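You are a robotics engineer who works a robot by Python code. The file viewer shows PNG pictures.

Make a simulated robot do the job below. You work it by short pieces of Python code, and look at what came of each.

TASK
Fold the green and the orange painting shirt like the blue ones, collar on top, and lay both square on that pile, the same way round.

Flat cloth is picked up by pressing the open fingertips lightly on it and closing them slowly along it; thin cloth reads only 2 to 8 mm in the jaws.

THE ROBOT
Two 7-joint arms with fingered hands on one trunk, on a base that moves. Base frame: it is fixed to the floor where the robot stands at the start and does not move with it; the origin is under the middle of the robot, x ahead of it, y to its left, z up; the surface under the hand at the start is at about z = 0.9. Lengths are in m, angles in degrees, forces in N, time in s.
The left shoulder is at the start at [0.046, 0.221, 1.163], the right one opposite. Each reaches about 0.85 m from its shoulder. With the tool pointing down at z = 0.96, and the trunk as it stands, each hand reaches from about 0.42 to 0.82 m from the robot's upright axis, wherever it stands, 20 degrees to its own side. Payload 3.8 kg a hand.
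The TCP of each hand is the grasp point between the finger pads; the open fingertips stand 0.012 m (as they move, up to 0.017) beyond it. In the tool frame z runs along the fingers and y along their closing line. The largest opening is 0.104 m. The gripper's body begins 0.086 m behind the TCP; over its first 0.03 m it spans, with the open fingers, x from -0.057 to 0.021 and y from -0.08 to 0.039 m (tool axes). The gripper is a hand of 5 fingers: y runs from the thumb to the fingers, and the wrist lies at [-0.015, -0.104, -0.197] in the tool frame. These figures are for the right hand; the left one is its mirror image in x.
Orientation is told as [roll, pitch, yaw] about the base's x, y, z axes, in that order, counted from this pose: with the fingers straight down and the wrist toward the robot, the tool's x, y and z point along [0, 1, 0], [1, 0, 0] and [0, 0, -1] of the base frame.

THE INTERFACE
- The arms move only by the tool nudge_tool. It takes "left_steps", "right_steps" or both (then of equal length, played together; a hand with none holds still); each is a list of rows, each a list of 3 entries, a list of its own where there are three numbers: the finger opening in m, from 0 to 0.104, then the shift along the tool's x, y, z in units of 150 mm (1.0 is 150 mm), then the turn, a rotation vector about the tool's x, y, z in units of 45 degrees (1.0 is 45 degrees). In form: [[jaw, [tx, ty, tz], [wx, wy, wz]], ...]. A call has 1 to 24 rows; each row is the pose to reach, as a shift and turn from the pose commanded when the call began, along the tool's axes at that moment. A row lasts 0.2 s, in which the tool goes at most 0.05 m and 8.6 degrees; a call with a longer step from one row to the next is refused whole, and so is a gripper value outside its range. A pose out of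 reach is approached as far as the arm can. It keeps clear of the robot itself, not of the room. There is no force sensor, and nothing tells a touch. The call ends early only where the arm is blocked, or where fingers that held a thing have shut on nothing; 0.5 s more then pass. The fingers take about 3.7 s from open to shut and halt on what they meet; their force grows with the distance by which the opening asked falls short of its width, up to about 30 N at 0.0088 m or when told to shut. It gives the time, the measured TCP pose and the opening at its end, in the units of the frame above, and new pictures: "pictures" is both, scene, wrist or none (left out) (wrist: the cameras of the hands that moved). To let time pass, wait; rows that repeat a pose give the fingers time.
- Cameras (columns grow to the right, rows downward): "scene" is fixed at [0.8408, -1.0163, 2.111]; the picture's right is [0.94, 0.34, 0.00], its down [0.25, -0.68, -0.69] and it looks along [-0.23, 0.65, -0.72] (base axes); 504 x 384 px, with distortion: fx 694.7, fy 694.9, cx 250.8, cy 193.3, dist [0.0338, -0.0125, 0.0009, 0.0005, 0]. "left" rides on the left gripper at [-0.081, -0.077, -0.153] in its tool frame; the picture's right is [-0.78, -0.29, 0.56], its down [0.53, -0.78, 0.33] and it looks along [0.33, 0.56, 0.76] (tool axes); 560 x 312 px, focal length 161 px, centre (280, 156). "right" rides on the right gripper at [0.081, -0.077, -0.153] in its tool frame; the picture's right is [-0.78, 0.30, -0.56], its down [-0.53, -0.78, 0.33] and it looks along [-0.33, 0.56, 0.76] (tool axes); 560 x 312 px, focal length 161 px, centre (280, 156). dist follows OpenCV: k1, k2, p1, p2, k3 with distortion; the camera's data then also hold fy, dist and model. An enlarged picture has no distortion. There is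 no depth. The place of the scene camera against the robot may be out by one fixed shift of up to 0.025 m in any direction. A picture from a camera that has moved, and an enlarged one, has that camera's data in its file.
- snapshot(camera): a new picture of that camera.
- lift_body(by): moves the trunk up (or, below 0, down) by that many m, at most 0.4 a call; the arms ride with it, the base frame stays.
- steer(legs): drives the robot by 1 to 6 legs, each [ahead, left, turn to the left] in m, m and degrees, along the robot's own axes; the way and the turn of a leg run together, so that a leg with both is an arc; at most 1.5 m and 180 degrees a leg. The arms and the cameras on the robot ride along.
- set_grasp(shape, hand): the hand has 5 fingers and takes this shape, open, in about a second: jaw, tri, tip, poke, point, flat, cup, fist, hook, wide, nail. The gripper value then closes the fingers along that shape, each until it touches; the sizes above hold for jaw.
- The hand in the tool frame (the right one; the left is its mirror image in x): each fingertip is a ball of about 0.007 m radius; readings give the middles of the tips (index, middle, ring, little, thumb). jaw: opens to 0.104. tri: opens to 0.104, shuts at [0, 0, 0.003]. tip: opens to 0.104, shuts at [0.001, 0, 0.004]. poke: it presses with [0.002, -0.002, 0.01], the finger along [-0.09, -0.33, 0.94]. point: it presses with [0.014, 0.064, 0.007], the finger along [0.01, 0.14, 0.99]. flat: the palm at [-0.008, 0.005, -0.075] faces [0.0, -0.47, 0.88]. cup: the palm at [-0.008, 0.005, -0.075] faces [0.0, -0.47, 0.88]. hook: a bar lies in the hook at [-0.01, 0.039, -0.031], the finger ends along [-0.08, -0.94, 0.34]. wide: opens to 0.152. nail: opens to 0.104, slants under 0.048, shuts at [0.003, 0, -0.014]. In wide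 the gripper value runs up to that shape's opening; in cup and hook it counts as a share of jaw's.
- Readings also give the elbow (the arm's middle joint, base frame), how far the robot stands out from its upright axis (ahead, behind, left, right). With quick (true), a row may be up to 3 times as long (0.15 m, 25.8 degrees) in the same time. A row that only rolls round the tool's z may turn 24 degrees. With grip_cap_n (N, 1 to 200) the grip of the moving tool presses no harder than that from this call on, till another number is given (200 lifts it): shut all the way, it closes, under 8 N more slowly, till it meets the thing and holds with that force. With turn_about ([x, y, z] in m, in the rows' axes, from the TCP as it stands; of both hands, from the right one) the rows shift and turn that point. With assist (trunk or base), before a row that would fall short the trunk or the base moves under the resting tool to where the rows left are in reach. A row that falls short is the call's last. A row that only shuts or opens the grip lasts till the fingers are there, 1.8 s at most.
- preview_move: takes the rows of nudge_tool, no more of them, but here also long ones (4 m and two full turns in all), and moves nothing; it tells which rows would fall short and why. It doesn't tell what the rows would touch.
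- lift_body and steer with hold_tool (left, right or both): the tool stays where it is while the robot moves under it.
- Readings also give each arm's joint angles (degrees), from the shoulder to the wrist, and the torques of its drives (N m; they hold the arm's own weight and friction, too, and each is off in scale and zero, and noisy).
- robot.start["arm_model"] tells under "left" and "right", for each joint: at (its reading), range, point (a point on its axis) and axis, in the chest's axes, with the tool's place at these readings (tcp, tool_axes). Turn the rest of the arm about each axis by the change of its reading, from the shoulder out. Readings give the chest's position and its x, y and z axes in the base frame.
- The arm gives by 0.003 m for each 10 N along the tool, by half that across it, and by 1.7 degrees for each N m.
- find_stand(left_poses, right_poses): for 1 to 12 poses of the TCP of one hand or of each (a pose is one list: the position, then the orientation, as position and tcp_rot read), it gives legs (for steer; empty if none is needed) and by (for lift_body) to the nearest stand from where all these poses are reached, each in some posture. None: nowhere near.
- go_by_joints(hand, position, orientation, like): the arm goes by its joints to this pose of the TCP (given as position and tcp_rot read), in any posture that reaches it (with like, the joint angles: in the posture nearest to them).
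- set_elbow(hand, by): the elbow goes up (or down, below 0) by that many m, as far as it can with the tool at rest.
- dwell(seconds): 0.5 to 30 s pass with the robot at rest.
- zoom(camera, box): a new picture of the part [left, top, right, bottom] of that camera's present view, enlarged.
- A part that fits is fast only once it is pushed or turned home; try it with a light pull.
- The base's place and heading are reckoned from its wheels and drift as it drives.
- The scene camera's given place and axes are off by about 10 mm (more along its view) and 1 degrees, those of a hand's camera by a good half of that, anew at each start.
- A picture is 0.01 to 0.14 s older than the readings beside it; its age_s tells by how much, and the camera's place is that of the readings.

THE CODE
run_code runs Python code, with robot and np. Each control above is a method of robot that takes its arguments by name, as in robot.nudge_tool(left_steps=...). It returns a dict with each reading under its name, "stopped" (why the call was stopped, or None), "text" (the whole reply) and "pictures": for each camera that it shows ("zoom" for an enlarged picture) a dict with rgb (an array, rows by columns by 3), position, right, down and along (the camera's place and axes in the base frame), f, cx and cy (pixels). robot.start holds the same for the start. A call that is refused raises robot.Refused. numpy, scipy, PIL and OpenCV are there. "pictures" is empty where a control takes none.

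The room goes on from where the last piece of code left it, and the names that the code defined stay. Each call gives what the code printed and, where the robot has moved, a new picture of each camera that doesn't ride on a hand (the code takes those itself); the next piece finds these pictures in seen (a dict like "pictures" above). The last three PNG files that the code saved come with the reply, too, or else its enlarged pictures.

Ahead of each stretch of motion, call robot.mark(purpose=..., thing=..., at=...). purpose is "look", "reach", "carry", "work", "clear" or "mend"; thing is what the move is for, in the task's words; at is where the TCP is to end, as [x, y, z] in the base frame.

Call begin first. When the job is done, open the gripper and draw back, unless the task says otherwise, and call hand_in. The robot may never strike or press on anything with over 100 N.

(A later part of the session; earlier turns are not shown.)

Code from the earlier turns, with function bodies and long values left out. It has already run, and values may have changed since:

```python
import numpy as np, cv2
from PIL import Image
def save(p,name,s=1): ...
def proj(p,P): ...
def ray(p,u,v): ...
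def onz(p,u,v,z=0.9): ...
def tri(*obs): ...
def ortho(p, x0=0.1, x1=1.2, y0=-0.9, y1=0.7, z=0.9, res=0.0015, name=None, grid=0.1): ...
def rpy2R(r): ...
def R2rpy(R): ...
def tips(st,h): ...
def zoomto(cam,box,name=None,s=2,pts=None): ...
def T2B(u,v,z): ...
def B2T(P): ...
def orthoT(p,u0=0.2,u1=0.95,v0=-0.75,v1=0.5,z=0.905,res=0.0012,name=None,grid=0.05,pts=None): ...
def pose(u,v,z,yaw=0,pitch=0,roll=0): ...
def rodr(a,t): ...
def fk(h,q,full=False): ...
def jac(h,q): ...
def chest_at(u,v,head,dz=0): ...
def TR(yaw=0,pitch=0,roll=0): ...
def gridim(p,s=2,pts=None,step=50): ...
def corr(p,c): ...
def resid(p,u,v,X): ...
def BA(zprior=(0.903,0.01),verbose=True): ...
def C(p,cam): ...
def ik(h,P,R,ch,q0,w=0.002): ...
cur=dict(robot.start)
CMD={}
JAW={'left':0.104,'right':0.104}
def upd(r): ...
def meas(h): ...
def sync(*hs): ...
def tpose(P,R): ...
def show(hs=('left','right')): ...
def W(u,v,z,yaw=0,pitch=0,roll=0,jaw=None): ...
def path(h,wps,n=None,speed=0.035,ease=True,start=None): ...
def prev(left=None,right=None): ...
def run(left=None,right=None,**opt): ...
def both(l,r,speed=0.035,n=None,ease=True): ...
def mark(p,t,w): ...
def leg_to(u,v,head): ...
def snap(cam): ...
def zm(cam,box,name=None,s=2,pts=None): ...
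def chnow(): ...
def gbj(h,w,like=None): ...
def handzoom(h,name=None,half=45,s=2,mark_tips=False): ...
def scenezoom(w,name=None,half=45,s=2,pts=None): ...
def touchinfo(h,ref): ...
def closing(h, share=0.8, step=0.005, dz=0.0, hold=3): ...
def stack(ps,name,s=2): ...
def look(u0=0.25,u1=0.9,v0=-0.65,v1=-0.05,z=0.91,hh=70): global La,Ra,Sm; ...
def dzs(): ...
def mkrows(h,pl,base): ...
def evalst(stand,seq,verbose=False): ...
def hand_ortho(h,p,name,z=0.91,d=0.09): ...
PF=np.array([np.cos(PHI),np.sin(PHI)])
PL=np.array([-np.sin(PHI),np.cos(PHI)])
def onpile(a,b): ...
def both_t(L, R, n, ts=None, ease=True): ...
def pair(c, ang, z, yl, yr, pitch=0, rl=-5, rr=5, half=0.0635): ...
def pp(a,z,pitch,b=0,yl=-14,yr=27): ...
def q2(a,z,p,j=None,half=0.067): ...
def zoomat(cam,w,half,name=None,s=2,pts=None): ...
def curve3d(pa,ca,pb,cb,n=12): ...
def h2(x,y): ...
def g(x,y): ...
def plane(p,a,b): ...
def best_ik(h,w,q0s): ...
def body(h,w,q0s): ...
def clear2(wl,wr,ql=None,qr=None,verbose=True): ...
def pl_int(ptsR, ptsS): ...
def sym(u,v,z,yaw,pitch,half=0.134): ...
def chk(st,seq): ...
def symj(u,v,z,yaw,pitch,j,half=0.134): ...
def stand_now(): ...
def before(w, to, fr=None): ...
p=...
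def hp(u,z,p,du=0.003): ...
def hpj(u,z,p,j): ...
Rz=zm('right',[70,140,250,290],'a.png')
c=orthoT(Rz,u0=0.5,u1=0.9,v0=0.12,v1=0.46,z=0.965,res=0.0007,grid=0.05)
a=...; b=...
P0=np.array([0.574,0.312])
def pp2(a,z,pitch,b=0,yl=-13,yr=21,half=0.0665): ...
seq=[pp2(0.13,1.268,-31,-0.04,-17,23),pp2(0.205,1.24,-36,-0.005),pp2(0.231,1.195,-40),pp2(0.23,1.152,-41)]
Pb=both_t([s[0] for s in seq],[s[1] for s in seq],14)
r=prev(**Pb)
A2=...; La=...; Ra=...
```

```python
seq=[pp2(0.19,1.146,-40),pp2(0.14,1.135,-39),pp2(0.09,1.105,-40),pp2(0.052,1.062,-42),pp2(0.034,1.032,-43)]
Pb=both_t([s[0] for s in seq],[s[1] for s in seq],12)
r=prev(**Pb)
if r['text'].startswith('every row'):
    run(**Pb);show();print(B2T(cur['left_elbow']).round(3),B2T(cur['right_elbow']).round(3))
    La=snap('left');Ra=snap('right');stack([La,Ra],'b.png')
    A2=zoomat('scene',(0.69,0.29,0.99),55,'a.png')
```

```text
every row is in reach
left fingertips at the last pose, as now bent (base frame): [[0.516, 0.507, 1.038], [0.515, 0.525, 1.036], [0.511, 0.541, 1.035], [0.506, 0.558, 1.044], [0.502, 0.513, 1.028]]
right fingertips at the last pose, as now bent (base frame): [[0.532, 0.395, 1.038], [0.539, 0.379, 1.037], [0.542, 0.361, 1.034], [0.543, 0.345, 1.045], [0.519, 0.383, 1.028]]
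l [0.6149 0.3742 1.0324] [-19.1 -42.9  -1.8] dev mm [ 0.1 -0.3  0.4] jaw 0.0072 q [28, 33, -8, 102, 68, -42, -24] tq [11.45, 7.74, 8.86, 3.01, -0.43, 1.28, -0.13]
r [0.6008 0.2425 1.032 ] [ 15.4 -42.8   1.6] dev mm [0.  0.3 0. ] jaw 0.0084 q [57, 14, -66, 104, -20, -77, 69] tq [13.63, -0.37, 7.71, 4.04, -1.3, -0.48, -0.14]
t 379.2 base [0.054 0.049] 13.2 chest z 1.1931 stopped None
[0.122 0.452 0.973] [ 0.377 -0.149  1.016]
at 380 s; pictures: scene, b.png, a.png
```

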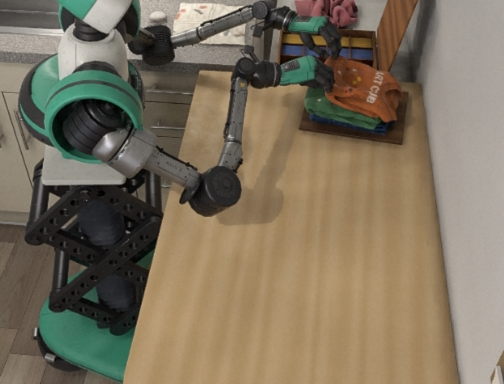

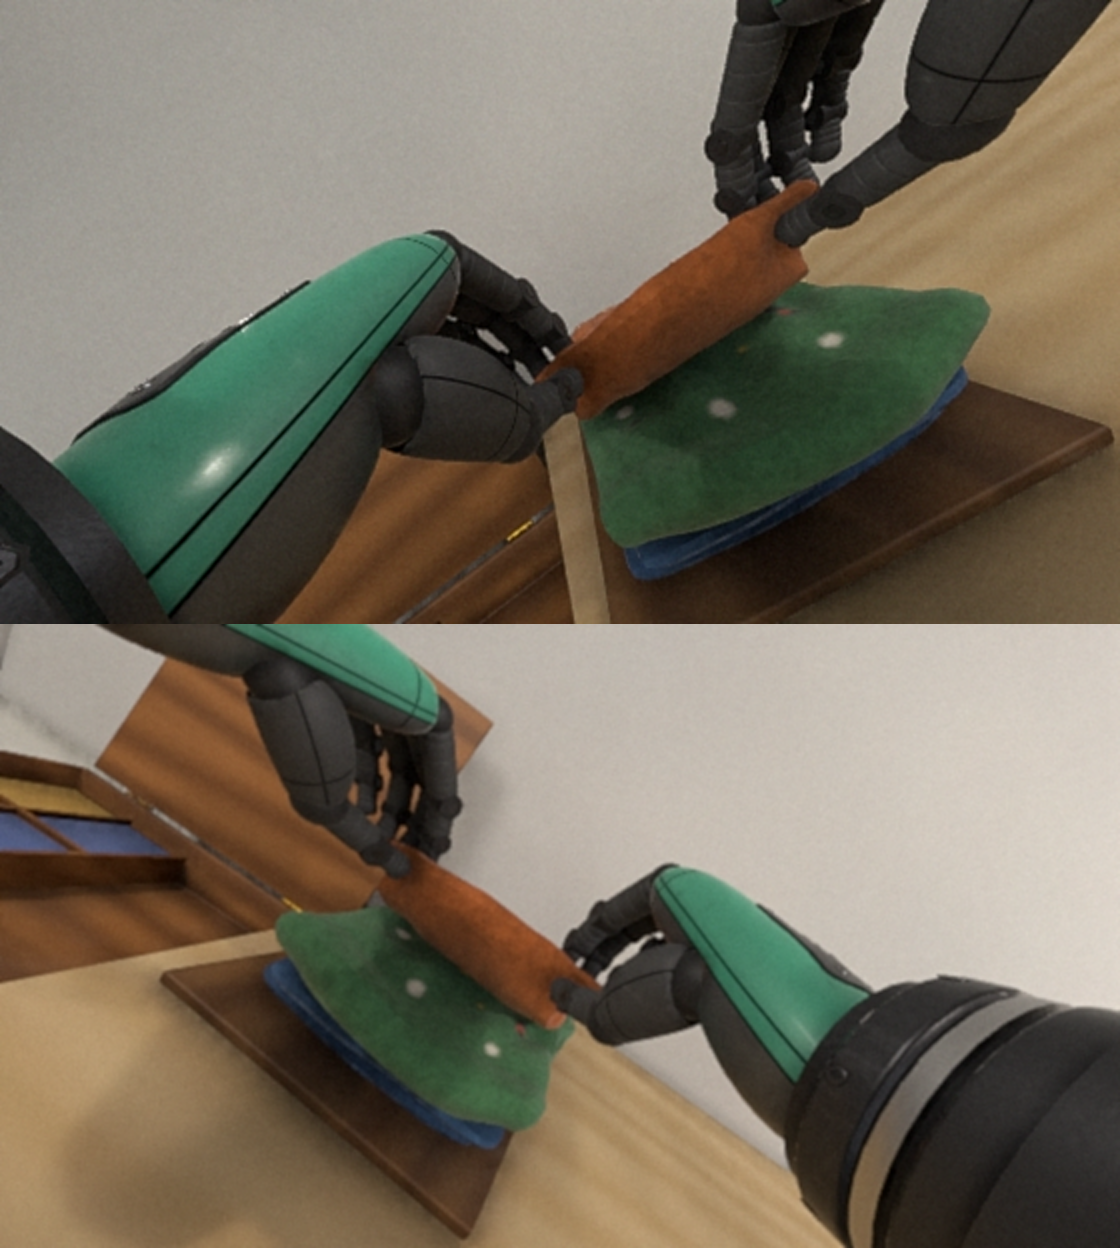

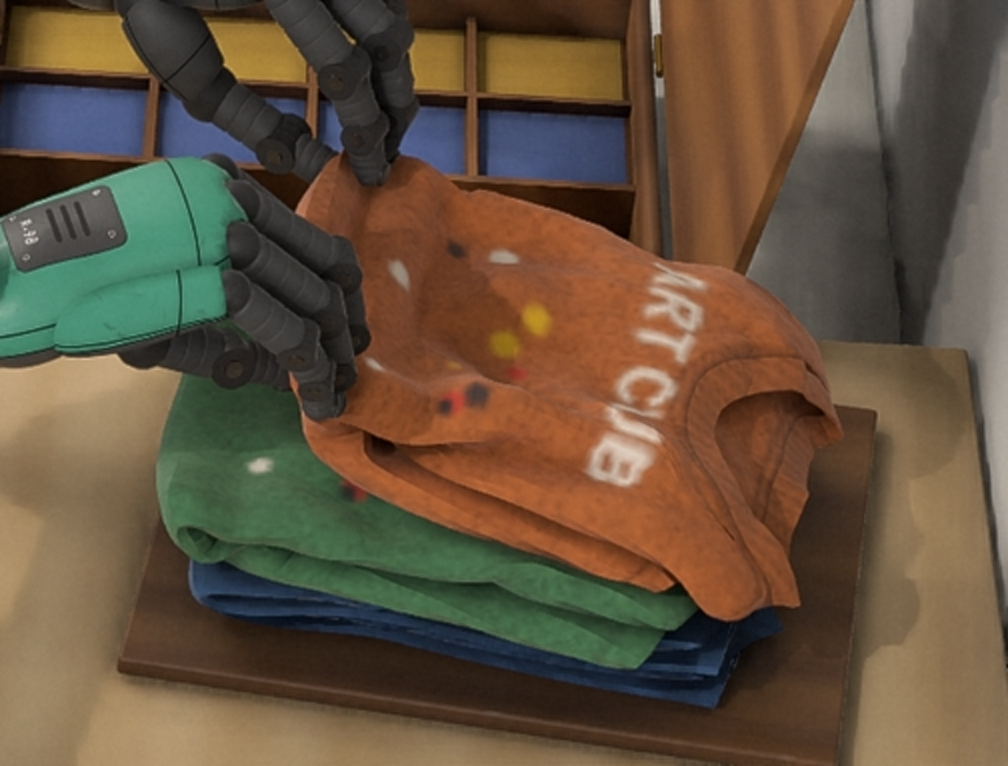

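```python
keep={h:CMD[h] for h in CMD}
r=upd(robot.set_elbow(hand='left',by=0.08));CMD.update(keep);show();print(B2T(cur['left_elbow']).round(3),B2T(cur['right_elbow']).round(3))
A2=zoomat('scene',(0.69,0.29,0.99),55)
def ap(X): 
    X=B2T(X);d=X[:2]-np.array([0.581,0.303]);return np.round([d@PF,d@PL,X[2]],3)
for nm,px,z in [('collar R',(799,606),0.975),('collar L',(843,438),0.975),('shoulder R',(725,620),0.975),('hem R',(665,592),0.975),('green collar/shoulder',(695,610),0.965),('green hem',(640,668),0.95),('blue far R',(712,707),0.92),('blue collar',(778,628),0.94)]:
    print(nm,ap(onz(A2,*h2(*px),z)))
```

```text
l [0.6151 0.3743 1.0312] [-19.1 -42.8  -1.9] dev mm [ 0.4 -0.2 -0.8] jaw 0.0068 q [38, 54, -30, 102, 76, -24, -13] tq [11.36, 9.83, 11.42, 0.7, -0.5, 1.26, -0.14]
r [0.6007 0.2431 1.0311] [ 15.4 -42.7   1.6] dev mm [-0.2  0.8 -0.9] jaw 0.0084 q [57, 14, -66, 104, -20, -78, 69] tq [14.27, -0.69, 7.76, 4.17, -1.28, -0.52, -0.17]
t 380.7 base [0.054 0.049] 13.2 chest z 1.1919 stopped None
[0.104 0.52  1.046] [ 0.377 -0.148  1.015]
collar R [ 0.226 -0.09   0.975]
collar L [0.236 0.012 0.975]
shoulder R [ 0.2   -0.104  0.975]
hem R [ 0.178 -0.093  0.975]
green collar/shoulder [ 0.19  -0.088  0.965]
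green hem [ 0.173 -0.107  0.95 ]
blue far R [ 0.202 -0.088  0.92 ]
blue collar [ 0.222 -0.061  0.94 ]
at 382 s; pictures: scene, 770_zoom.png
```

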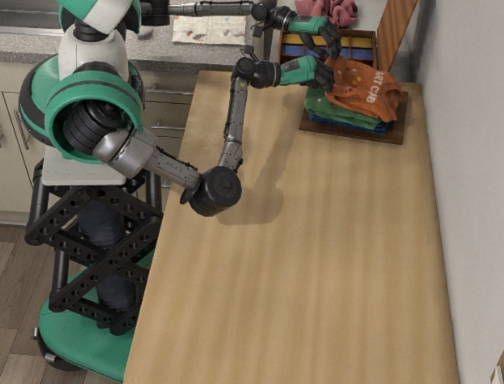

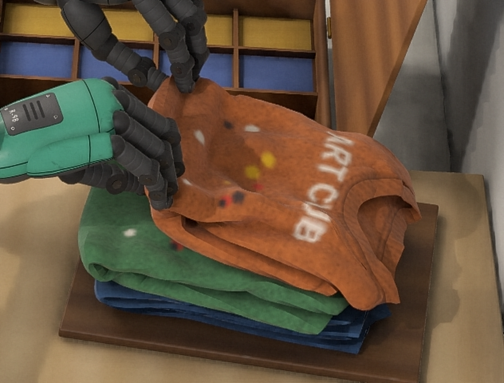

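```python
def ppj(a,z,p,j,**k):
    l,r_=pp2(a,z,p,**k);l[6]=r_[6]=j;return l,r_
seq=[pp2(0.018,1.012,-44),pp2(0.007,0.999,-45)]
Pb=both_t([s[0] for s in seq],[s[1] for s in seq],4)
r=prev(**Pb)
if r['text'].startswith('every row'):
    run(**Pb);show();print(B2T(cur['left_elbow']).round(3),B2T(cur['right_elbow']).round(3))
    mark('clear','orange shirt',(*onpile(-0.05,0),1.05))
    seq=[ppj(0.008,1.004,-45,0.024),ppj(0.001,1.008,-44,0.03),ppj(-0.014,1.014,-41,0.034),ppj(-0.03,1.026,-36,0.036),ppj(-0.04,1.045,-30,0.036)]
    Pb=dict(left=[s[0] for s in seq],right=[s[1] for s in seq])
    r=prev(**Pb)
    if r['text'].startswith('every row'):
        run(**Pb);show();print(B2T(cur['left_elbow']).round(3),B2T(cur['right_elbow']).round(3))
    La=snap('left');Ra=snap('right');stack([La,Ra],'b.png')
    A2=zoomat('scene',(0.68,0.29,0.98),55,'a.png')
```

```text
every row is in reach
left fingertips at the last pose, as now bent (base frame): [[0.489, 0.504, 1.005], [0.488, 0.521, 1.003], [0.484, 0.537, 1.003], [0.478, 0.554, 1.011], [0.475, 0.508, 0.995]]
right fingertips at the last pose, as now bent (base frame): [[0.505, 0.391, 1.005], [0.512, 0.375, 1.004], [0.515, 0.357, 1.002], [0.516, 0.341, 1.012], [0.493, 0.38, 0.995]]
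l [0.5885 0.3779 0.9983] [-19.1 -44.8  -1.9] dev mm [ 0.5  0.5 -0.7] jaw 0.0068 q [28, 58, -28, 105, 85, -15, -22] tq [9.42, 10.82, 11.68, 0.59, -0.38, 1.4, -0.15]
r [0.5741 0.2462 0.999 ] [ 15.1 -44.9   1.9] dev mm [0.1 1.  0. ] jaw 0.0084 q [53, 14, -71, 106, -28, -79, 74] tq [12.67, -1.1, 7.65, 4.3, -1.44, -0.71, -0.1]
t 385.7 base [0.054 0.049] 13.2 chest z 1.1923 stopped None
[0.071 0.526 1.046] [ 0.365 -0.152  0.999]
every row is in reach
left fingertips at the last pose, as now bent (base frame): [[0.443, 0.497, 1.048], [0.442, 0.514, 1.046], [0.439, 0.53, 1.047], [0.435, 0.547, 1.057], [0.428, 0.501, 1.042]]
right fingertips at the last pose, as now bent (base frame): [[0.459, 0.385, 1.048], [0.466, 0.368, 1.047], [0.469, 0.35, 1.046], [0.472, 0.336, 1.058], [0.445, 0.373, 1.042]]
l [0.5414 0.3822 1.0448] [-19.3 -30.1  -1.8] dev mm [ 0.2 -0.2 -0.2] jaw 0.0369 q [34, 68, -24, 115, 76, -36, 1] tq [9.21, 8.32, 10.28, 0.87, -0.07, 1.13, 0.01]
r [0.5277 0.2505 1.0443] [ 15.  -29.8   1.7] dev mm [ 0.4  0.4 -0.7] jaw 0.0346 q [57, 6, -63, 111, -10, -95, 61] tq [12.61, -2.91, 6.39, 4.57, -0.97, 0.44, -0.01]
t 388.1 base [0.054 0.049] 13.2 chest z 1.1927 stopped None
[0.058 0.549 1.095] [ 0.372 -0.112  1.015]
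at 388 s; pictures: scene, b.png, a.png
```

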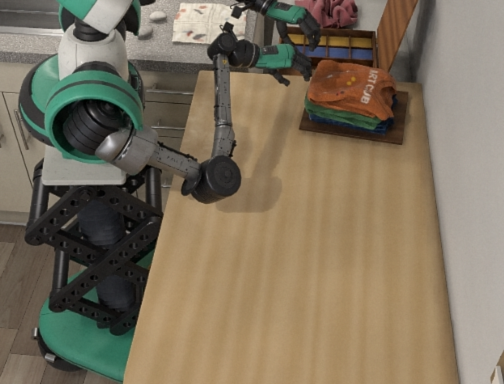

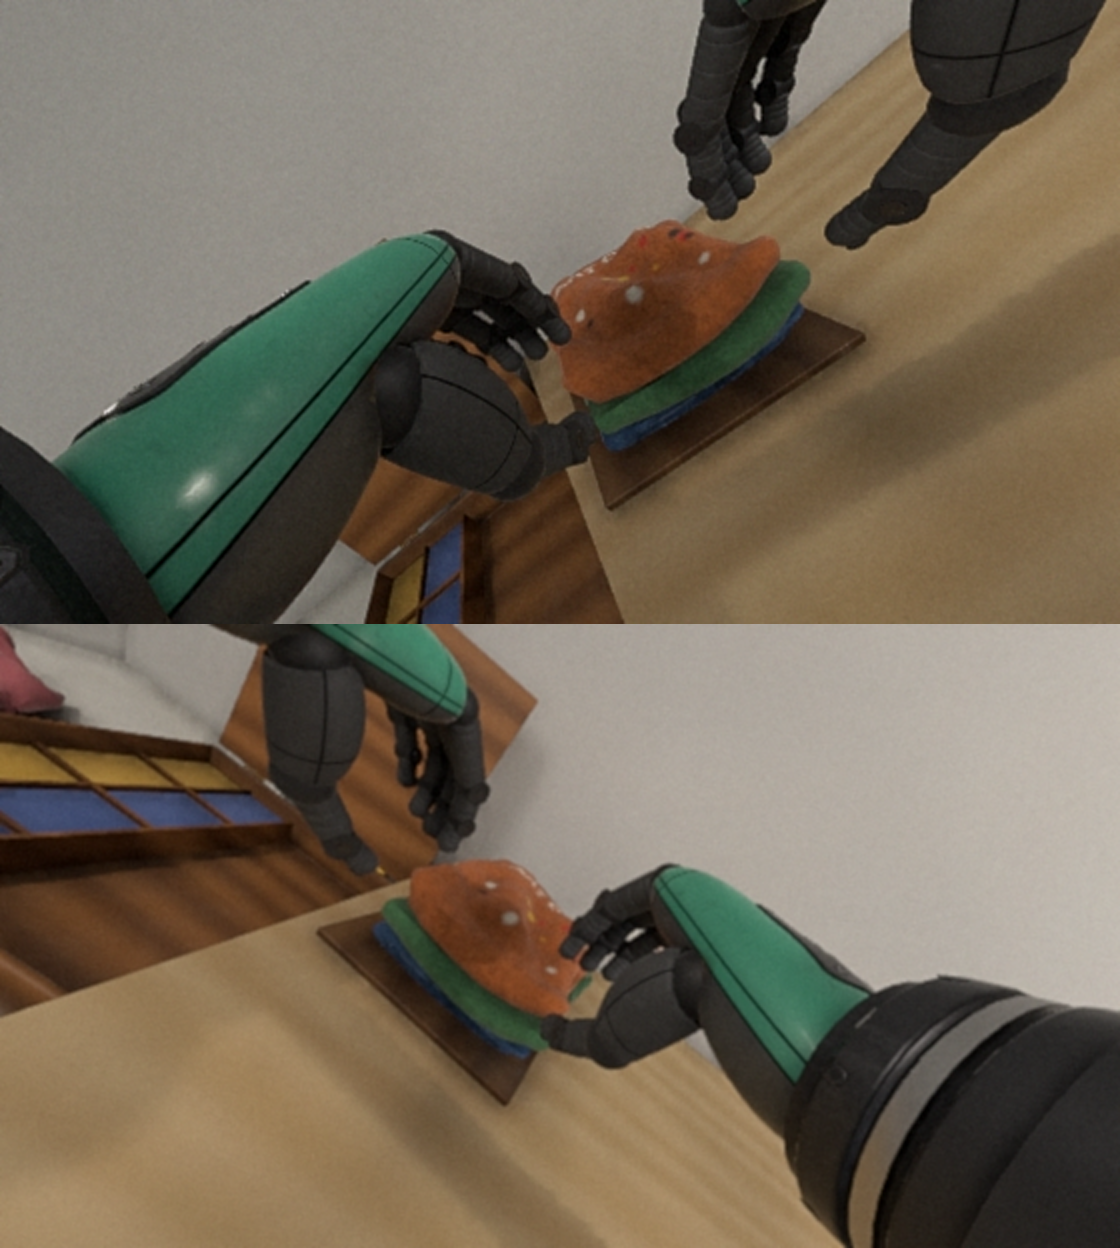

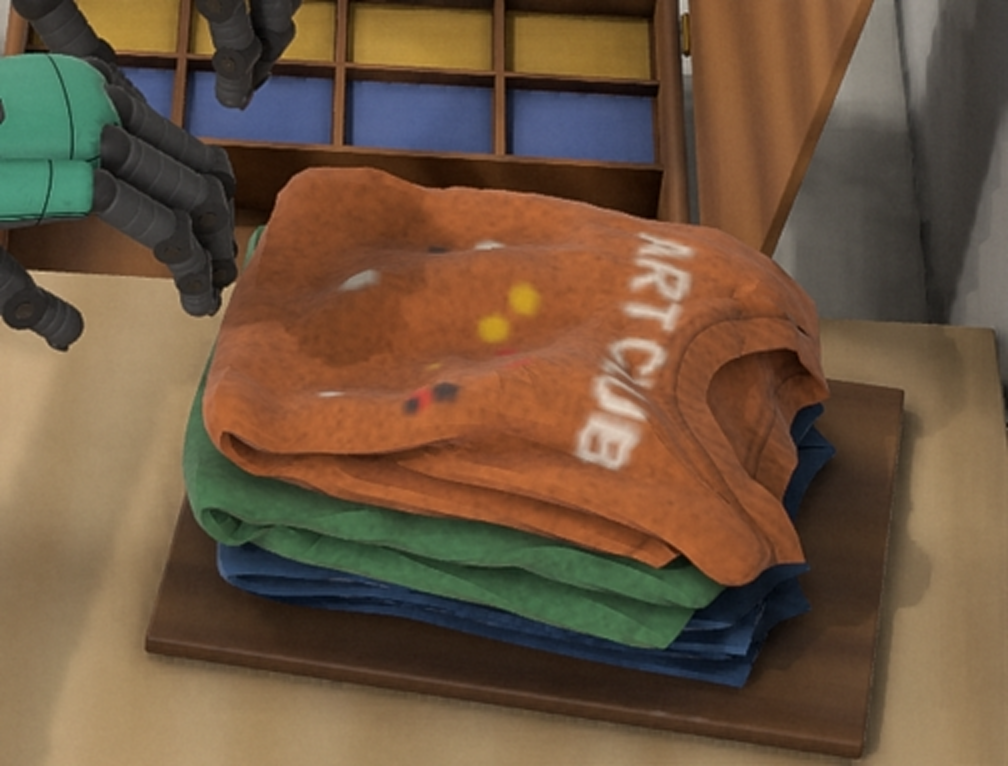

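```python
Lz=zm('left',[260,95,440,235],'a.png');Rz=zm('right',[160,100,320,235],'b.png')
def aph(X):
    X=B2T(X);d=X[:2]-P0;return np.round([d@PF,d@PL,X[2]],3)
for nm,l,r_,s in [('big white',(634,295),(510,918),(359,280)),('white R',(704,258),(552,971),(329,394)),('white L',(580,317),(490,885),(488,246))]:
    X,e=tri((La,*h2(*l)),(Ra,*g(*r_)));X2,e2=tri((La,*h2(*l)),(Ra,*g(*r_)),(A2,*h2(*s)));print(nm,aph(X),e,aph(X2),e2)
X,e=tri((La,*h2(683,234)),(A2,*h2(428,398)));print('red',aph(X),e)
```

```text
big white [0.042 0.004 1.011] [0.0002, 0.0002] [0.047 0.004 1.008] [0.0007, 0.0008, 0.0002]
white R [ 0.045 -0.055  0.997] [0.0002, 0.0002] [ 0.044 -0.055  0.998] [0.0001, 0.0004, 0.0003]
white L [0.087 0.049 1.002] [0.0008, 0.0008] [0.092 0.05  0.999] [0.0012, 0.0011, 0.0009]
red [ 0.081 -0.063  1.008] [0.0008, 0.0008]
at 388 s; pictures: a.png, b.png
```

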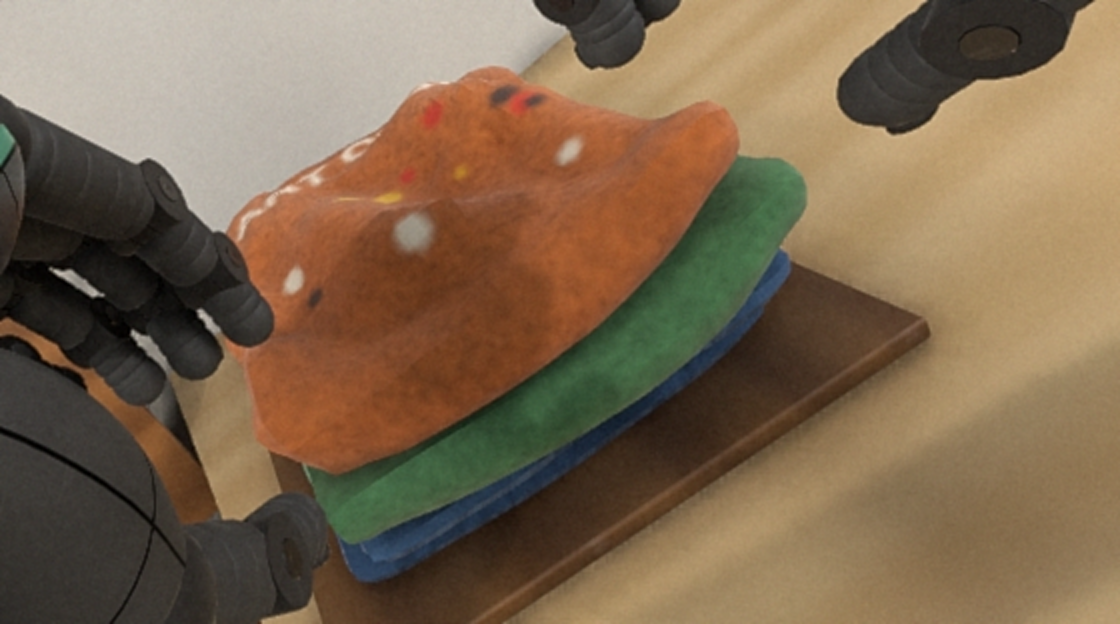

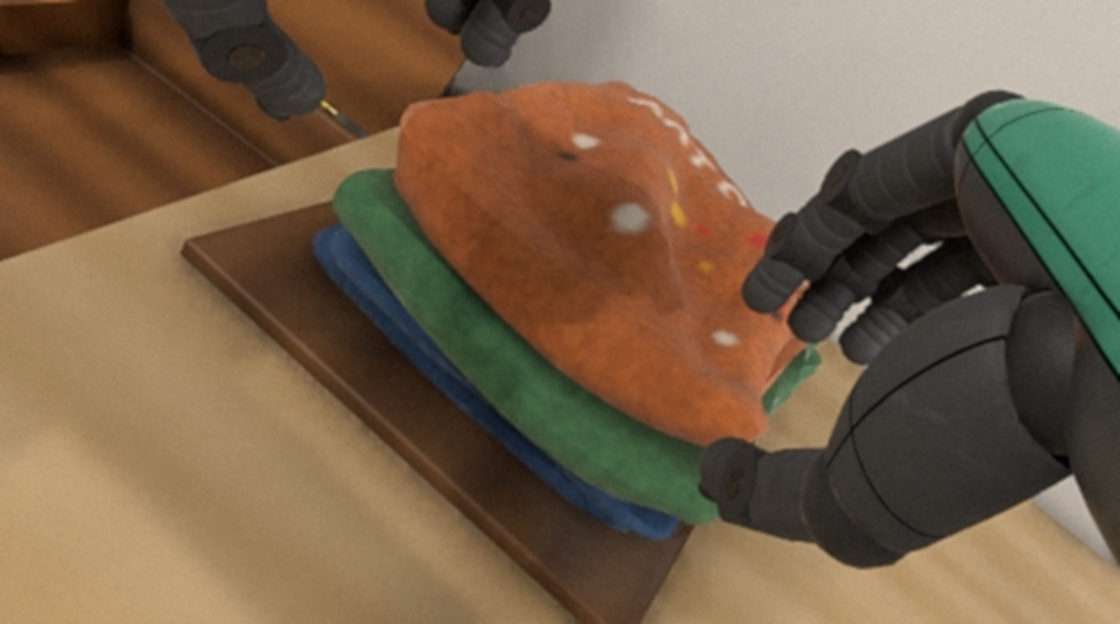

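```python
mark('work','orange shirt',(*onpile(0.10,-0.015),0.925))
r=upd(robot.set_grasp(shape='flat',hand='left'));sync('left');show()
print(cur['left_fingertips'],cur['left_grip_width'],r['text'][-600:])
T=B2T(tips(cur,'left'));print((T-B2T(meas('left')[0])).round(3))
La=snap('left');Ra=snap('right');stack([La,Ra],'b.png')
A2=zoomat('scene',(0.54,0.36,1.1),55,'a.png')
```

```text
l [0.5413 0.3824 1.045 ] [-19.3 -30.2  -1.8] dev mm [0. 0. 0.] jaw 0.0961 q [34, 68, -24, 115, 76, -36, 0] tq [8.76, 8.93, 10.38, 1.1, -0.13, 1.14, 0.04]
r [0.5271 0.2503 1.0443] [ 14.9 -29.9   2. ] dev mm [-0.1  0.3 -0.7] jaw 0.0346 q [56, 6, -63, 111, -10, -95, 62] tq [12.94, -2.92, 6.23, 4.57, -0.9, 0.45, -0.02]
t 389.1 base [0.054 0.049] 13.2 chest z 1.1927 stopped None
[[-0.0114, 0.0917, -0.0205], [0.0103, 0.0984, -0.0136], [0.0329, 0.094, -0.0212], [0.0535, 0.071, -0.0317], [-0.0436, 0.0546, -0.0467]] 0.0961 46
right_shape: jaw
right_fingertips: [[0.0062, 0.0249, 0.0034], [-0.01, 0.0254, 0.0046], [-0.0278, 0.0254, 0.0003], [-0.0433, 0.0269, -0.0124], [-0.0001, -0.0256, 0.0025]]
right_joint angles: [56.4, 6.4, -62.9, 111.2, -9.9, -95.1, 61.6]
right_joint torques: [12.94, -2.92, 6.23, 4.57, -0.9, 0.45, -0.02]
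right_elbow: [0.388, -0.0181, 1.014]
trunk travel left (down, up): [-0.264, 0.192]
robot x, y, heading: [0.0404, 0.061, 27.4]
stands out: [0.64, 0.38, 0.56, 0.35]
chest position: [0.0387, 0.0582, 1.1927]
chest axes: [[0.884, 0.457, -0.0981], [-0.4593, 0.8883, -0.0001], [0.0871, 0.0451, 0.9952]]
[[ 0.061 -0.033  0.064]
 [ 0.078 -0.016  0.061]
 [ 0.078  0.008  0.065]
 [ 0.062  0.036  0.062]
 [ 0.008 -0.047  0.069]]
at 389 s; pictures: scene, b.png, a.png
```

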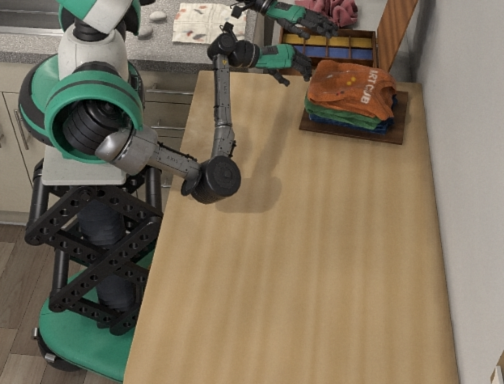

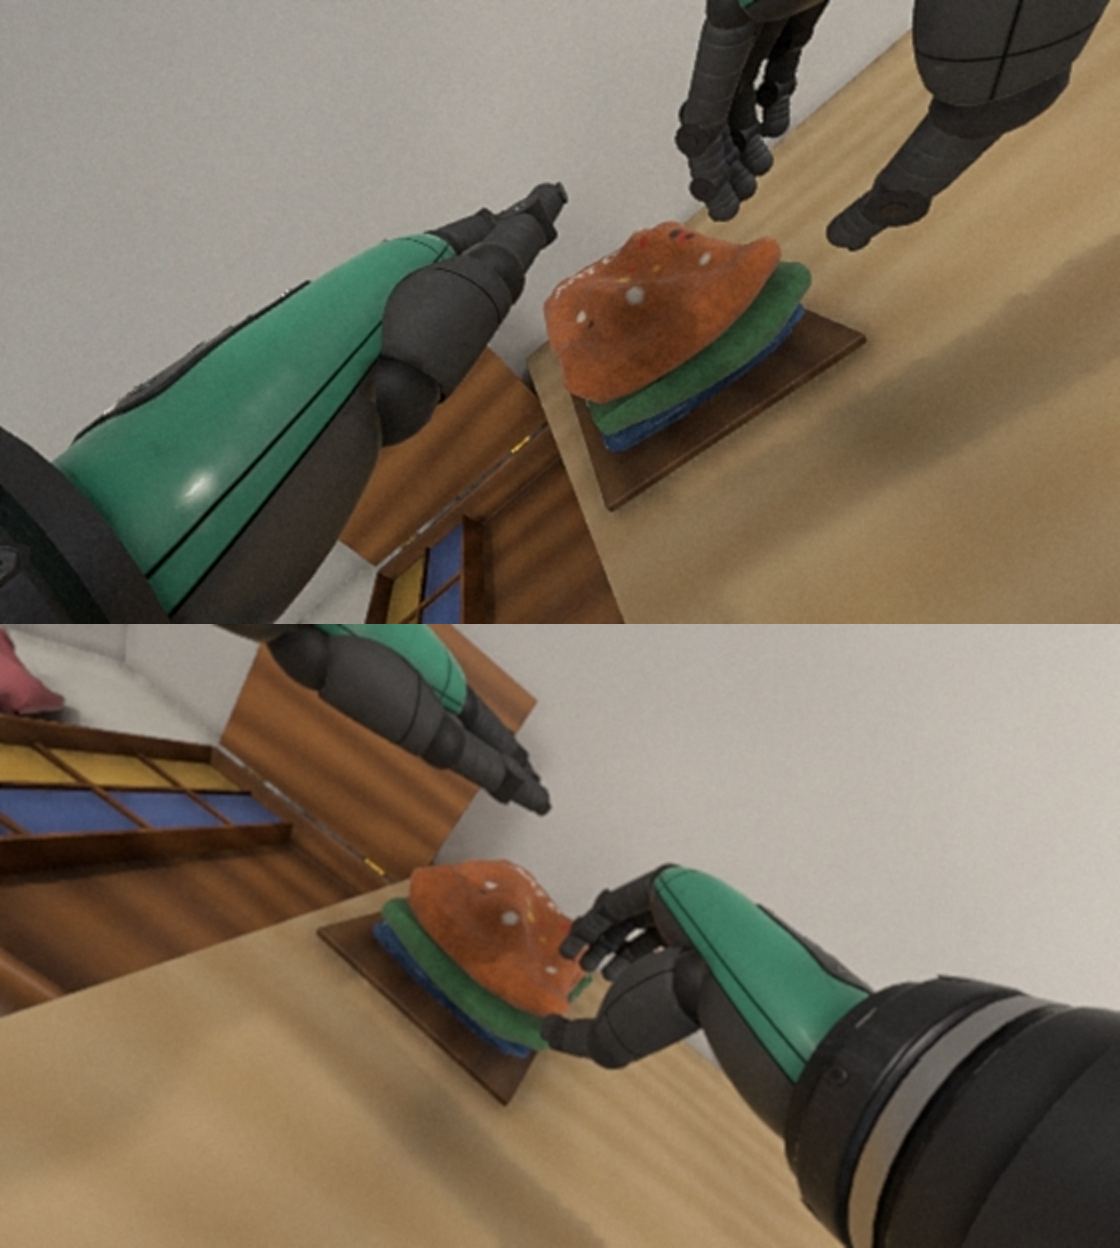

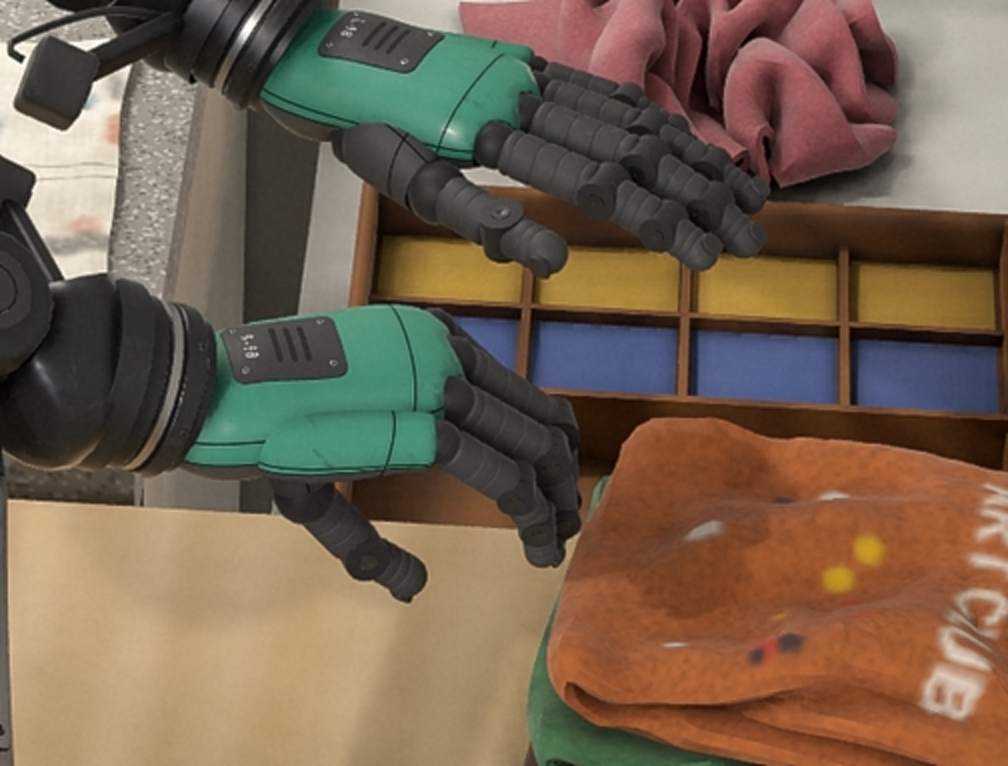

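```python
JAW['left']=0.104
c=onpile(0.10,-0.015)
Lw=[W(0.575,0.37,1.035,-19,-30,0),W(0.645,0.32,1.0,-19,-30,0),W(c[0],c[1],0.962,-19,-30,0)]
Rw=[W(0.515,0.16,1.075,16,-30,0,0.05),W(0.51,0.07,1.10,18,-30,0,0.06),W(0.51,0.02,1.11,20,-30,0,0.07)]
Pb=both_t(Lw,Rw,10)
ch=chest_at(*stand_now(),0.025)
print([round(clear2(Pb['left'][i],Pb['right'][i],verbose=False),3) for i in (1,3,5,7,9)])
r=prev(**Pb)
if r['text'].startswith('every row'):
    run(**Pb);show();print(B2T(cur['left_elbow']).round(3),B2T(cur['right_elbow']).round(3));print(cur['left_fingertips'])
    Ra=snap('right');stack([Ra],'b.png')
    A2=zoomat('scene',(0.62,0.3,1.0),65,'a.png')
```

```text
[np.float64(0.05), np.float64(0.1), np.float64(0.16), np.float64(0.174), np.float64(0.19)]
right hand would fall short: row 8, 9, 10 (row 8: joint 4 at its end (1 is at the shoulder); short by 0.013 m and 0.0 degrees; the last pose is in reach with the trunk moved by 0.1 m; with assist the robot looks for a place from which the rows are in reach)
left fingertips at the last pose, as now bent (base frame): [[0.65, 0.427, 1.025], [0.661, 0.447, 1.022], [0.655, 0.471, 1.027], [0.631, 0.494, 1.024], [0.602, 0.398, 1.03]]
right fingertips at the last pose, as now bent (base frame): [[0.506, 0.163, 1.119], [0.515, 0.149, 1.119], [0.524, 0.134, 1.123], [0.528, 0.12, 1.134], [0.472, 0.133, 1.094]]
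at 389 s; pictures: scene
```

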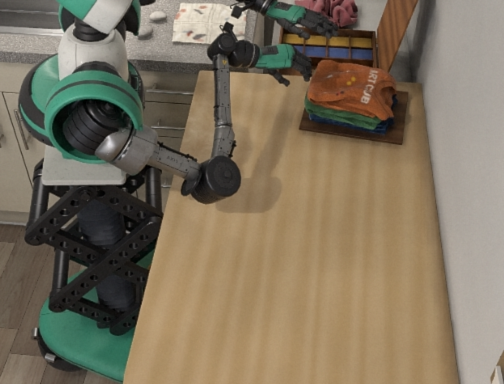

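```python
import inspect
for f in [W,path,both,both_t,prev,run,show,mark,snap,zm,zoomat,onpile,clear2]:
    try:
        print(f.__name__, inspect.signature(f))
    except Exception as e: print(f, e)
show()
zoomat('scene',(0.58,0.303,0.99),0.2,'pile_now')
```

```text
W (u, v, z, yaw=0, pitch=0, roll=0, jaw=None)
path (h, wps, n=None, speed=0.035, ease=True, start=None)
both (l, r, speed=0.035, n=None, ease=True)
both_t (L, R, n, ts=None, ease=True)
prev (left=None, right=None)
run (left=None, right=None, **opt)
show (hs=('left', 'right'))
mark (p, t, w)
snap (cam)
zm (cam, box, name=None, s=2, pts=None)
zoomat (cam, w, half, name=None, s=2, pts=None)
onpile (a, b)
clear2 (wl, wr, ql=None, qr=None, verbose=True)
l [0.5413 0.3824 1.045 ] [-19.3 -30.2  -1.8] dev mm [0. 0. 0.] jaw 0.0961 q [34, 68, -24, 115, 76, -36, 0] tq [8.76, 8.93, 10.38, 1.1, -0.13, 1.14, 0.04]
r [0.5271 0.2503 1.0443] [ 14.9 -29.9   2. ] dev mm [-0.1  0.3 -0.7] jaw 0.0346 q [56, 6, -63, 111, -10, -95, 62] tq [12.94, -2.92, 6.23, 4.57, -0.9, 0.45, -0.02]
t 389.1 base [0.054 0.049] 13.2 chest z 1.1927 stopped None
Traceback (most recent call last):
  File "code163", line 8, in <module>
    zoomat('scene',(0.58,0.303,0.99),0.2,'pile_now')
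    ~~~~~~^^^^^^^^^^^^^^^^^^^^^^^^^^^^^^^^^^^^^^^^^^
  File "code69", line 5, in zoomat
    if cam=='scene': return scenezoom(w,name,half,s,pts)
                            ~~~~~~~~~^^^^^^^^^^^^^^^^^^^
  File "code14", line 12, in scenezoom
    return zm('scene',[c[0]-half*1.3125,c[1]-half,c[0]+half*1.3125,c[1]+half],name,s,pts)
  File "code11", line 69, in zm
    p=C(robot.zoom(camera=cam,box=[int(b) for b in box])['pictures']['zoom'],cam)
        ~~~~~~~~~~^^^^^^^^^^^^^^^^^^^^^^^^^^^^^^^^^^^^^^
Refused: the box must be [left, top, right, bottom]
at 389 s; pictures: none, as the robot has not moved
```

```python
zoomat('scene',(0.58,0.303,0.99),55,'pile_now')
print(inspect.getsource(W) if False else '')
p=snap('scene'); print(type(p))
```

```text
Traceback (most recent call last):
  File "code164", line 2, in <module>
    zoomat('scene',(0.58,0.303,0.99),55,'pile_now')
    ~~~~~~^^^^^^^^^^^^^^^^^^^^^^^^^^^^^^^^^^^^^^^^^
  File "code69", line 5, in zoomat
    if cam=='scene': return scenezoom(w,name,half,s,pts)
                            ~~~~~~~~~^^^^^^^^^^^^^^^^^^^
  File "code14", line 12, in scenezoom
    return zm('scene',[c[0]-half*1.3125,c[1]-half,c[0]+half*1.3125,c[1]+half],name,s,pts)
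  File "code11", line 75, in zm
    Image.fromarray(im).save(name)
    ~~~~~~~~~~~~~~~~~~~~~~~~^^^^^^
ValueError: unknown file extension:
at 389 s; pictures: 789_zoom.png
```

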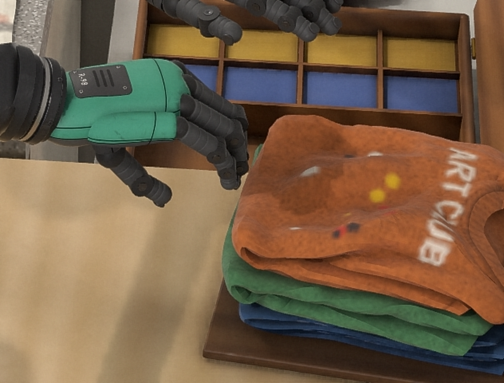

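```python
zoomat('scene',(0.66,0.29,0.98),75,'pile_now.png')
from PIL import Image
Image.fromarray(robot.snapshot(camera='scene')['pictures']['scene']['rgb']).resize((1008,768)).save('scene_now.png')
Image.fromarray(robot.snapshot(camera='right')['pictures']['right']['rgb']).resize((1120,624)).save('right_now.png')
```

```text
at 389 s; pictures: pile_now.png, scene_now.png, right_now.png
```

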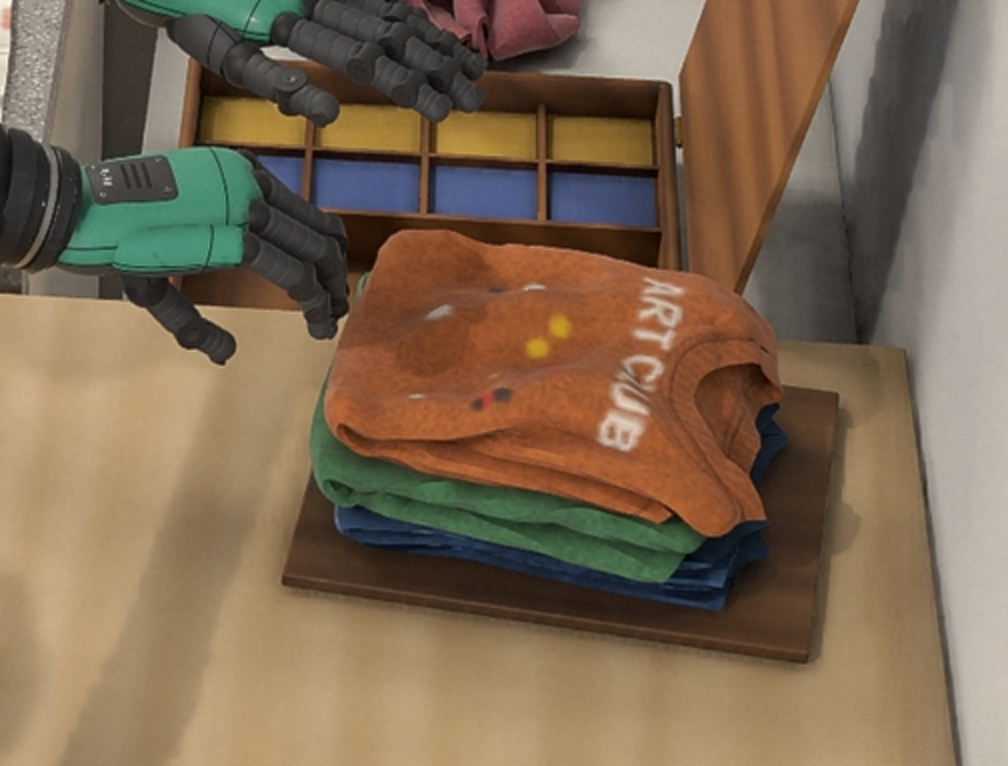

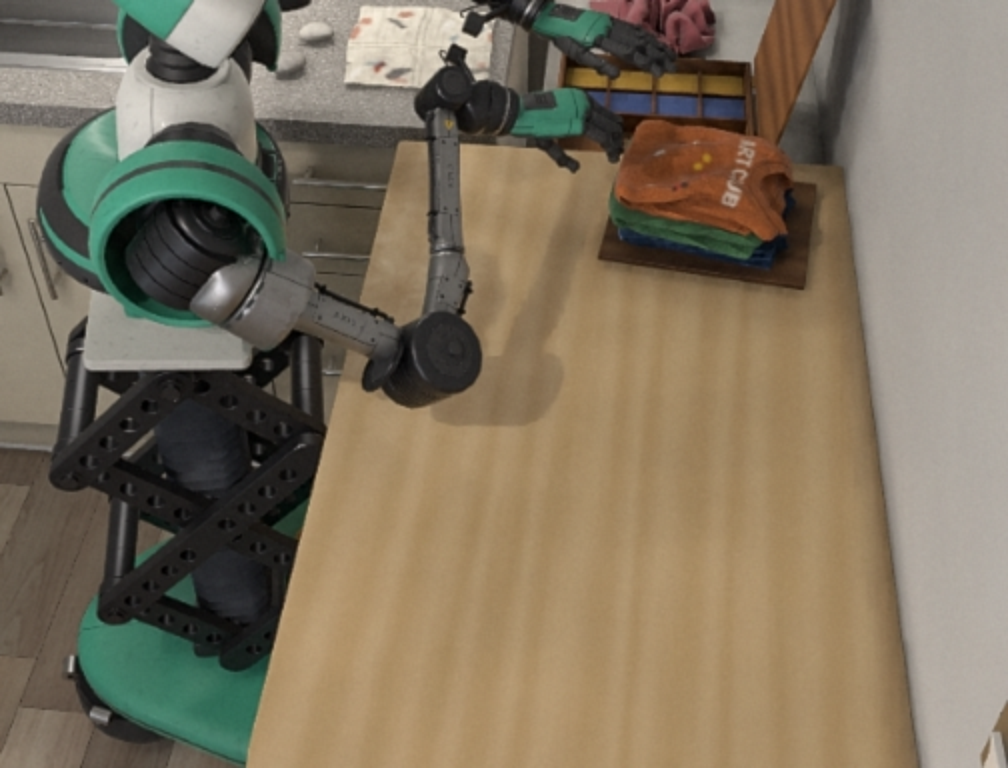

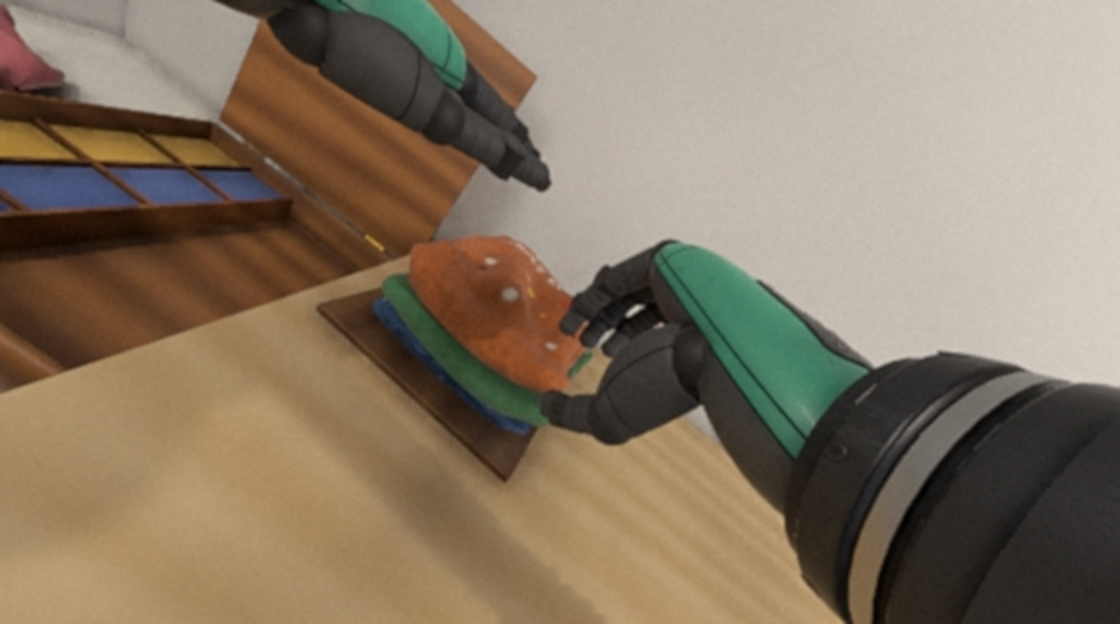

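```python
sync()
pu,pv=onpile(0.10,-0.015)[:2]
print(pu,pv)
L=[W(0.575,0.37,1.035,-19,-30,0,0.104),W(0.645,0.32,1.0,-19,-30,0,0.104),W(pu,pv,0.962,-19,-30,0,0.104)]
for R in ([W(0.53,0.16,1.075,18,-28,0,0.06),W(0.58,0.07,1.10,20,-25,0,0.07),W(0.60,0.02,1.11,20,-25,0,0.07)],
          [W(0.53,0.15,1.075,18,-28,0,0.06),W(0.56,0.04,1.10,15,-25,0,0.07),W(0.58,-0.04,1.11,10,-25,0,0.07)],
          [W(0.535,0.14,1.075,15,-28,0,0.06),W(0.56,0.02,1.10,10,-25,0,0.08),W(0.57,-0.08,1.11,5,-25,0,0.09)]):
    Pb=both(L,R,n=12)
    print(prev(**Pb))
```

```text
0.6719 0.2866
every row is in reach
left fingertips at the last pose, as now bent (base frame): [[0.65, 0.427, 1.025], [0.661, 0.447, 1.022], [0.655, 0.471, 1.027], [0.631, 0.494, 1.024], [0.602, 0.398, 1.03]]
right fingertips at the last pose, as now bent (base frame): [[0.594, 0.185, 1.118], [0.604, 0.171, 1.118], [0.613, 0.157, 1.122], [0.617, 0.143, 1.133], [0.559, 0.154, 1.097]]
{'stopped': None, 'text': 'every row is in reach\nleft fingertips at the last pose, as now bent (base frame): [[0.65, 0.427, 1.025], [0.661, 0.447, 1.022], [0.655, 0.471, 1.027], [0.631, 0.494, 1.024], [0.602, 0.398, 1.03]]\nright fingertips at the last pose, as now bent (base frame): [[0.594, 0.185, 1.118], [0.604, 0.171, 1.118], [0.613, 0.157, 1.122], [0.617, 0.143, 1.133], [0.559, 0.154, 1.097]]', 'every row is in reach': '', 'left fingertips at the last pose, as now bent (base frame)': [[0.65, 0.427, 1.025], [0.661, 0.447, 1.022], [0.655, 0.471, 1.027], [0.631, 0.494, 1.024], [0.602, 0.398, 1.03]], 'right fingertips at the last pose, as now bent (base frame)': [[0.594, 0.185, 1.118], [0.604, 0.171, 1.118], [0.613, 0.157, 1.122], [0.617, 0.143, 1.133], [0.559, 0.154, 1.097]], 'pictures': {}}
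every row is in reach
left fingertips at the last pose, as now bent (base frame): [[0.65, 0.427, 1.025], [0.661, 0.447, 1.022], [0.655, 0.471, 1.027], [0.631, 0.494, 1.024], [0.602, 0.398, 1.03]]
right fingertips at the last pose, as now bent (base frame): [[0.592, 0.119, 1.118], [0.599, 0.104, 1.118], [0.606, 0.088, 1.122], [0.608, 0.073, 1.133], [0.552, 0.094, 1.097]]
{'stopped': None, 'text': 'every row is in reach\nleft fingertips at the last pose, as now bent (base frame): [[0.65, 0.427, 1.025], [0.661, 0.447, 1.022], [0.655, 0.471, 1.027], [0.631, 0.494, 1.024], [0.602, 0.398, 1.03]]\nright fingertips at the last pose, as now bent (base frame): [[0.592, 0.119, 1.118], [0.599, 0.104, 1.118], [0.606, 0.088, 1.122], [0.608, 0.073, 1.133], [0.552, 0.094, 1.097]]', 'every row is in reach': '', 'left fingertips at the last pose, as now bent (base frame)': [[0.65, 0.427, 1.025], [0.661, 0.447, 1.022], [0.655, 0.471, 1.027], [0.631, 0.494, 1.024], [0.602, 0.398, 1.03]], 'right fingertips at the last pose, as now bent (base frame)': [[0.592, 0.119, 1.118], [0.599, 0.104, 1.118], [0.606, 0.088, 1.122], [0.608, 0.073, 1.133], [0.552, 0.094, 1.097]], 'pictures': {}}
every row is in reach
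left fingertips at the last pose, as now bent (base frame): [[0.65, 0.427, 1.025], [0.661, 0.447, 1.022], [0.655, 0.471, 1.027], [0.631, 0.494, 1.024], [0.602, 0.398, 1.03]]
right fingertips at the last pose, as now bent (base frame): [[0.594, 0.076, 1.118], [0.6, 0.06, 1.118], [0.604, 0.044, 1.122], [0.605, 0.029, 1.133], [0.552, 0.055, 1.097]]
{'stopped': None, 'text': 'every row is in reach\nleft fingertips at the last pose, as now bent (base frame): [[0.65, 0.427, 1.025], [0.661, 0.447, 1.022], [0.655, 0.471, 1.027], [0.631, 0.494, 1.024], [0.602, 0.398, 1.03]]\nright fingertips at the last pose, as now bent (base frame): [[0.594, 0.076, 1.118], [0.6, 0.06, 1.118], [0.604, 0.044, 1.122], [0.605, 0.029, 1.133], [0.552, 0.055, 1.097]]', 'every row is in reach': '', 'left fingertips at the last pose, as now bent (base frame)': [[0.65, 0.427, 1.025], [0.661, 0.447, 1.022], [0.655, 0.471, 1.027], [0.631, 0.494, 1.024], [0.602, 0.398, 1.03]], 'right fingertips at the last pose, as now bent (base frame)': [[0.594, 0.076, 1.118], [0.6, 0.06, 1.118], [0.604, 0.044, 1.122], [0.605, 0.029, 1.133], [0.552, 0.055, 1.097]], 'pictures': {}}
at 389 s; pictures: scene
```

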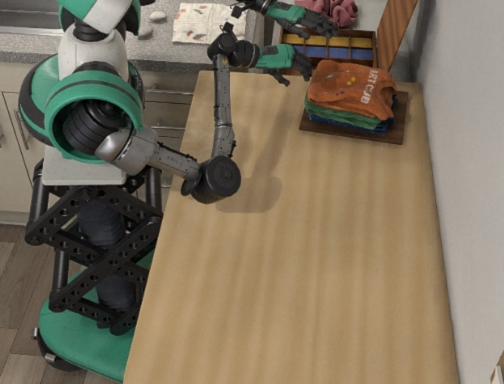

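```python
R=[W(0.53,0.15,1.075,18,-28,0,0.06),W(0.56,0.04,1.10,15,-25,0,0.08),W(0.58,-0.04,1.11,10,-25,0,0.09)]
Pb=both(L,R,n=12)
mark('work','orange painting shirt (smooth it flat on the pile)',(pu,pv,0.962))
r=run(**Pb)
show()
print({k:v for k,v in r.items() if 'elbow' in k} if isinstance(r,dict) else r)
zoomat('scene',(0.66,0.29,0.98),75,'pile_now.png')
```

```text
l [0.6722 0.2869 0.9611] [-18.4 -29.6  -0.4] dev mm [ 0.3  0.3 -0.9] jaw 0.0 q [48, 34, -41, 90, 48, -38, 4] tq [13.21, 3.88, 9.23, 4.26, -0.18, 1.11, 0.05]
r [ 0.5803 -0.0398  1.1109] [ 10.1 -25.    0.2] dev mm [0.3 0.2 0.9] jaw 0.0904 q [41, 47, -20, 137, 26, -93, 46] tq [10.34, 4.69, 6.35, 2.1, -0.9, 0.64, -0.04]
t 392.1 base [0.054 0.049] 13.2 chest z 1.1927 stopped None
{'left_elbow': [0.072, 0.4891, 1.0181], 'right_elbow': [0.3979, -0.2391, 1.0389]}
at 392 s; pictures: scene, pile_now.png
```

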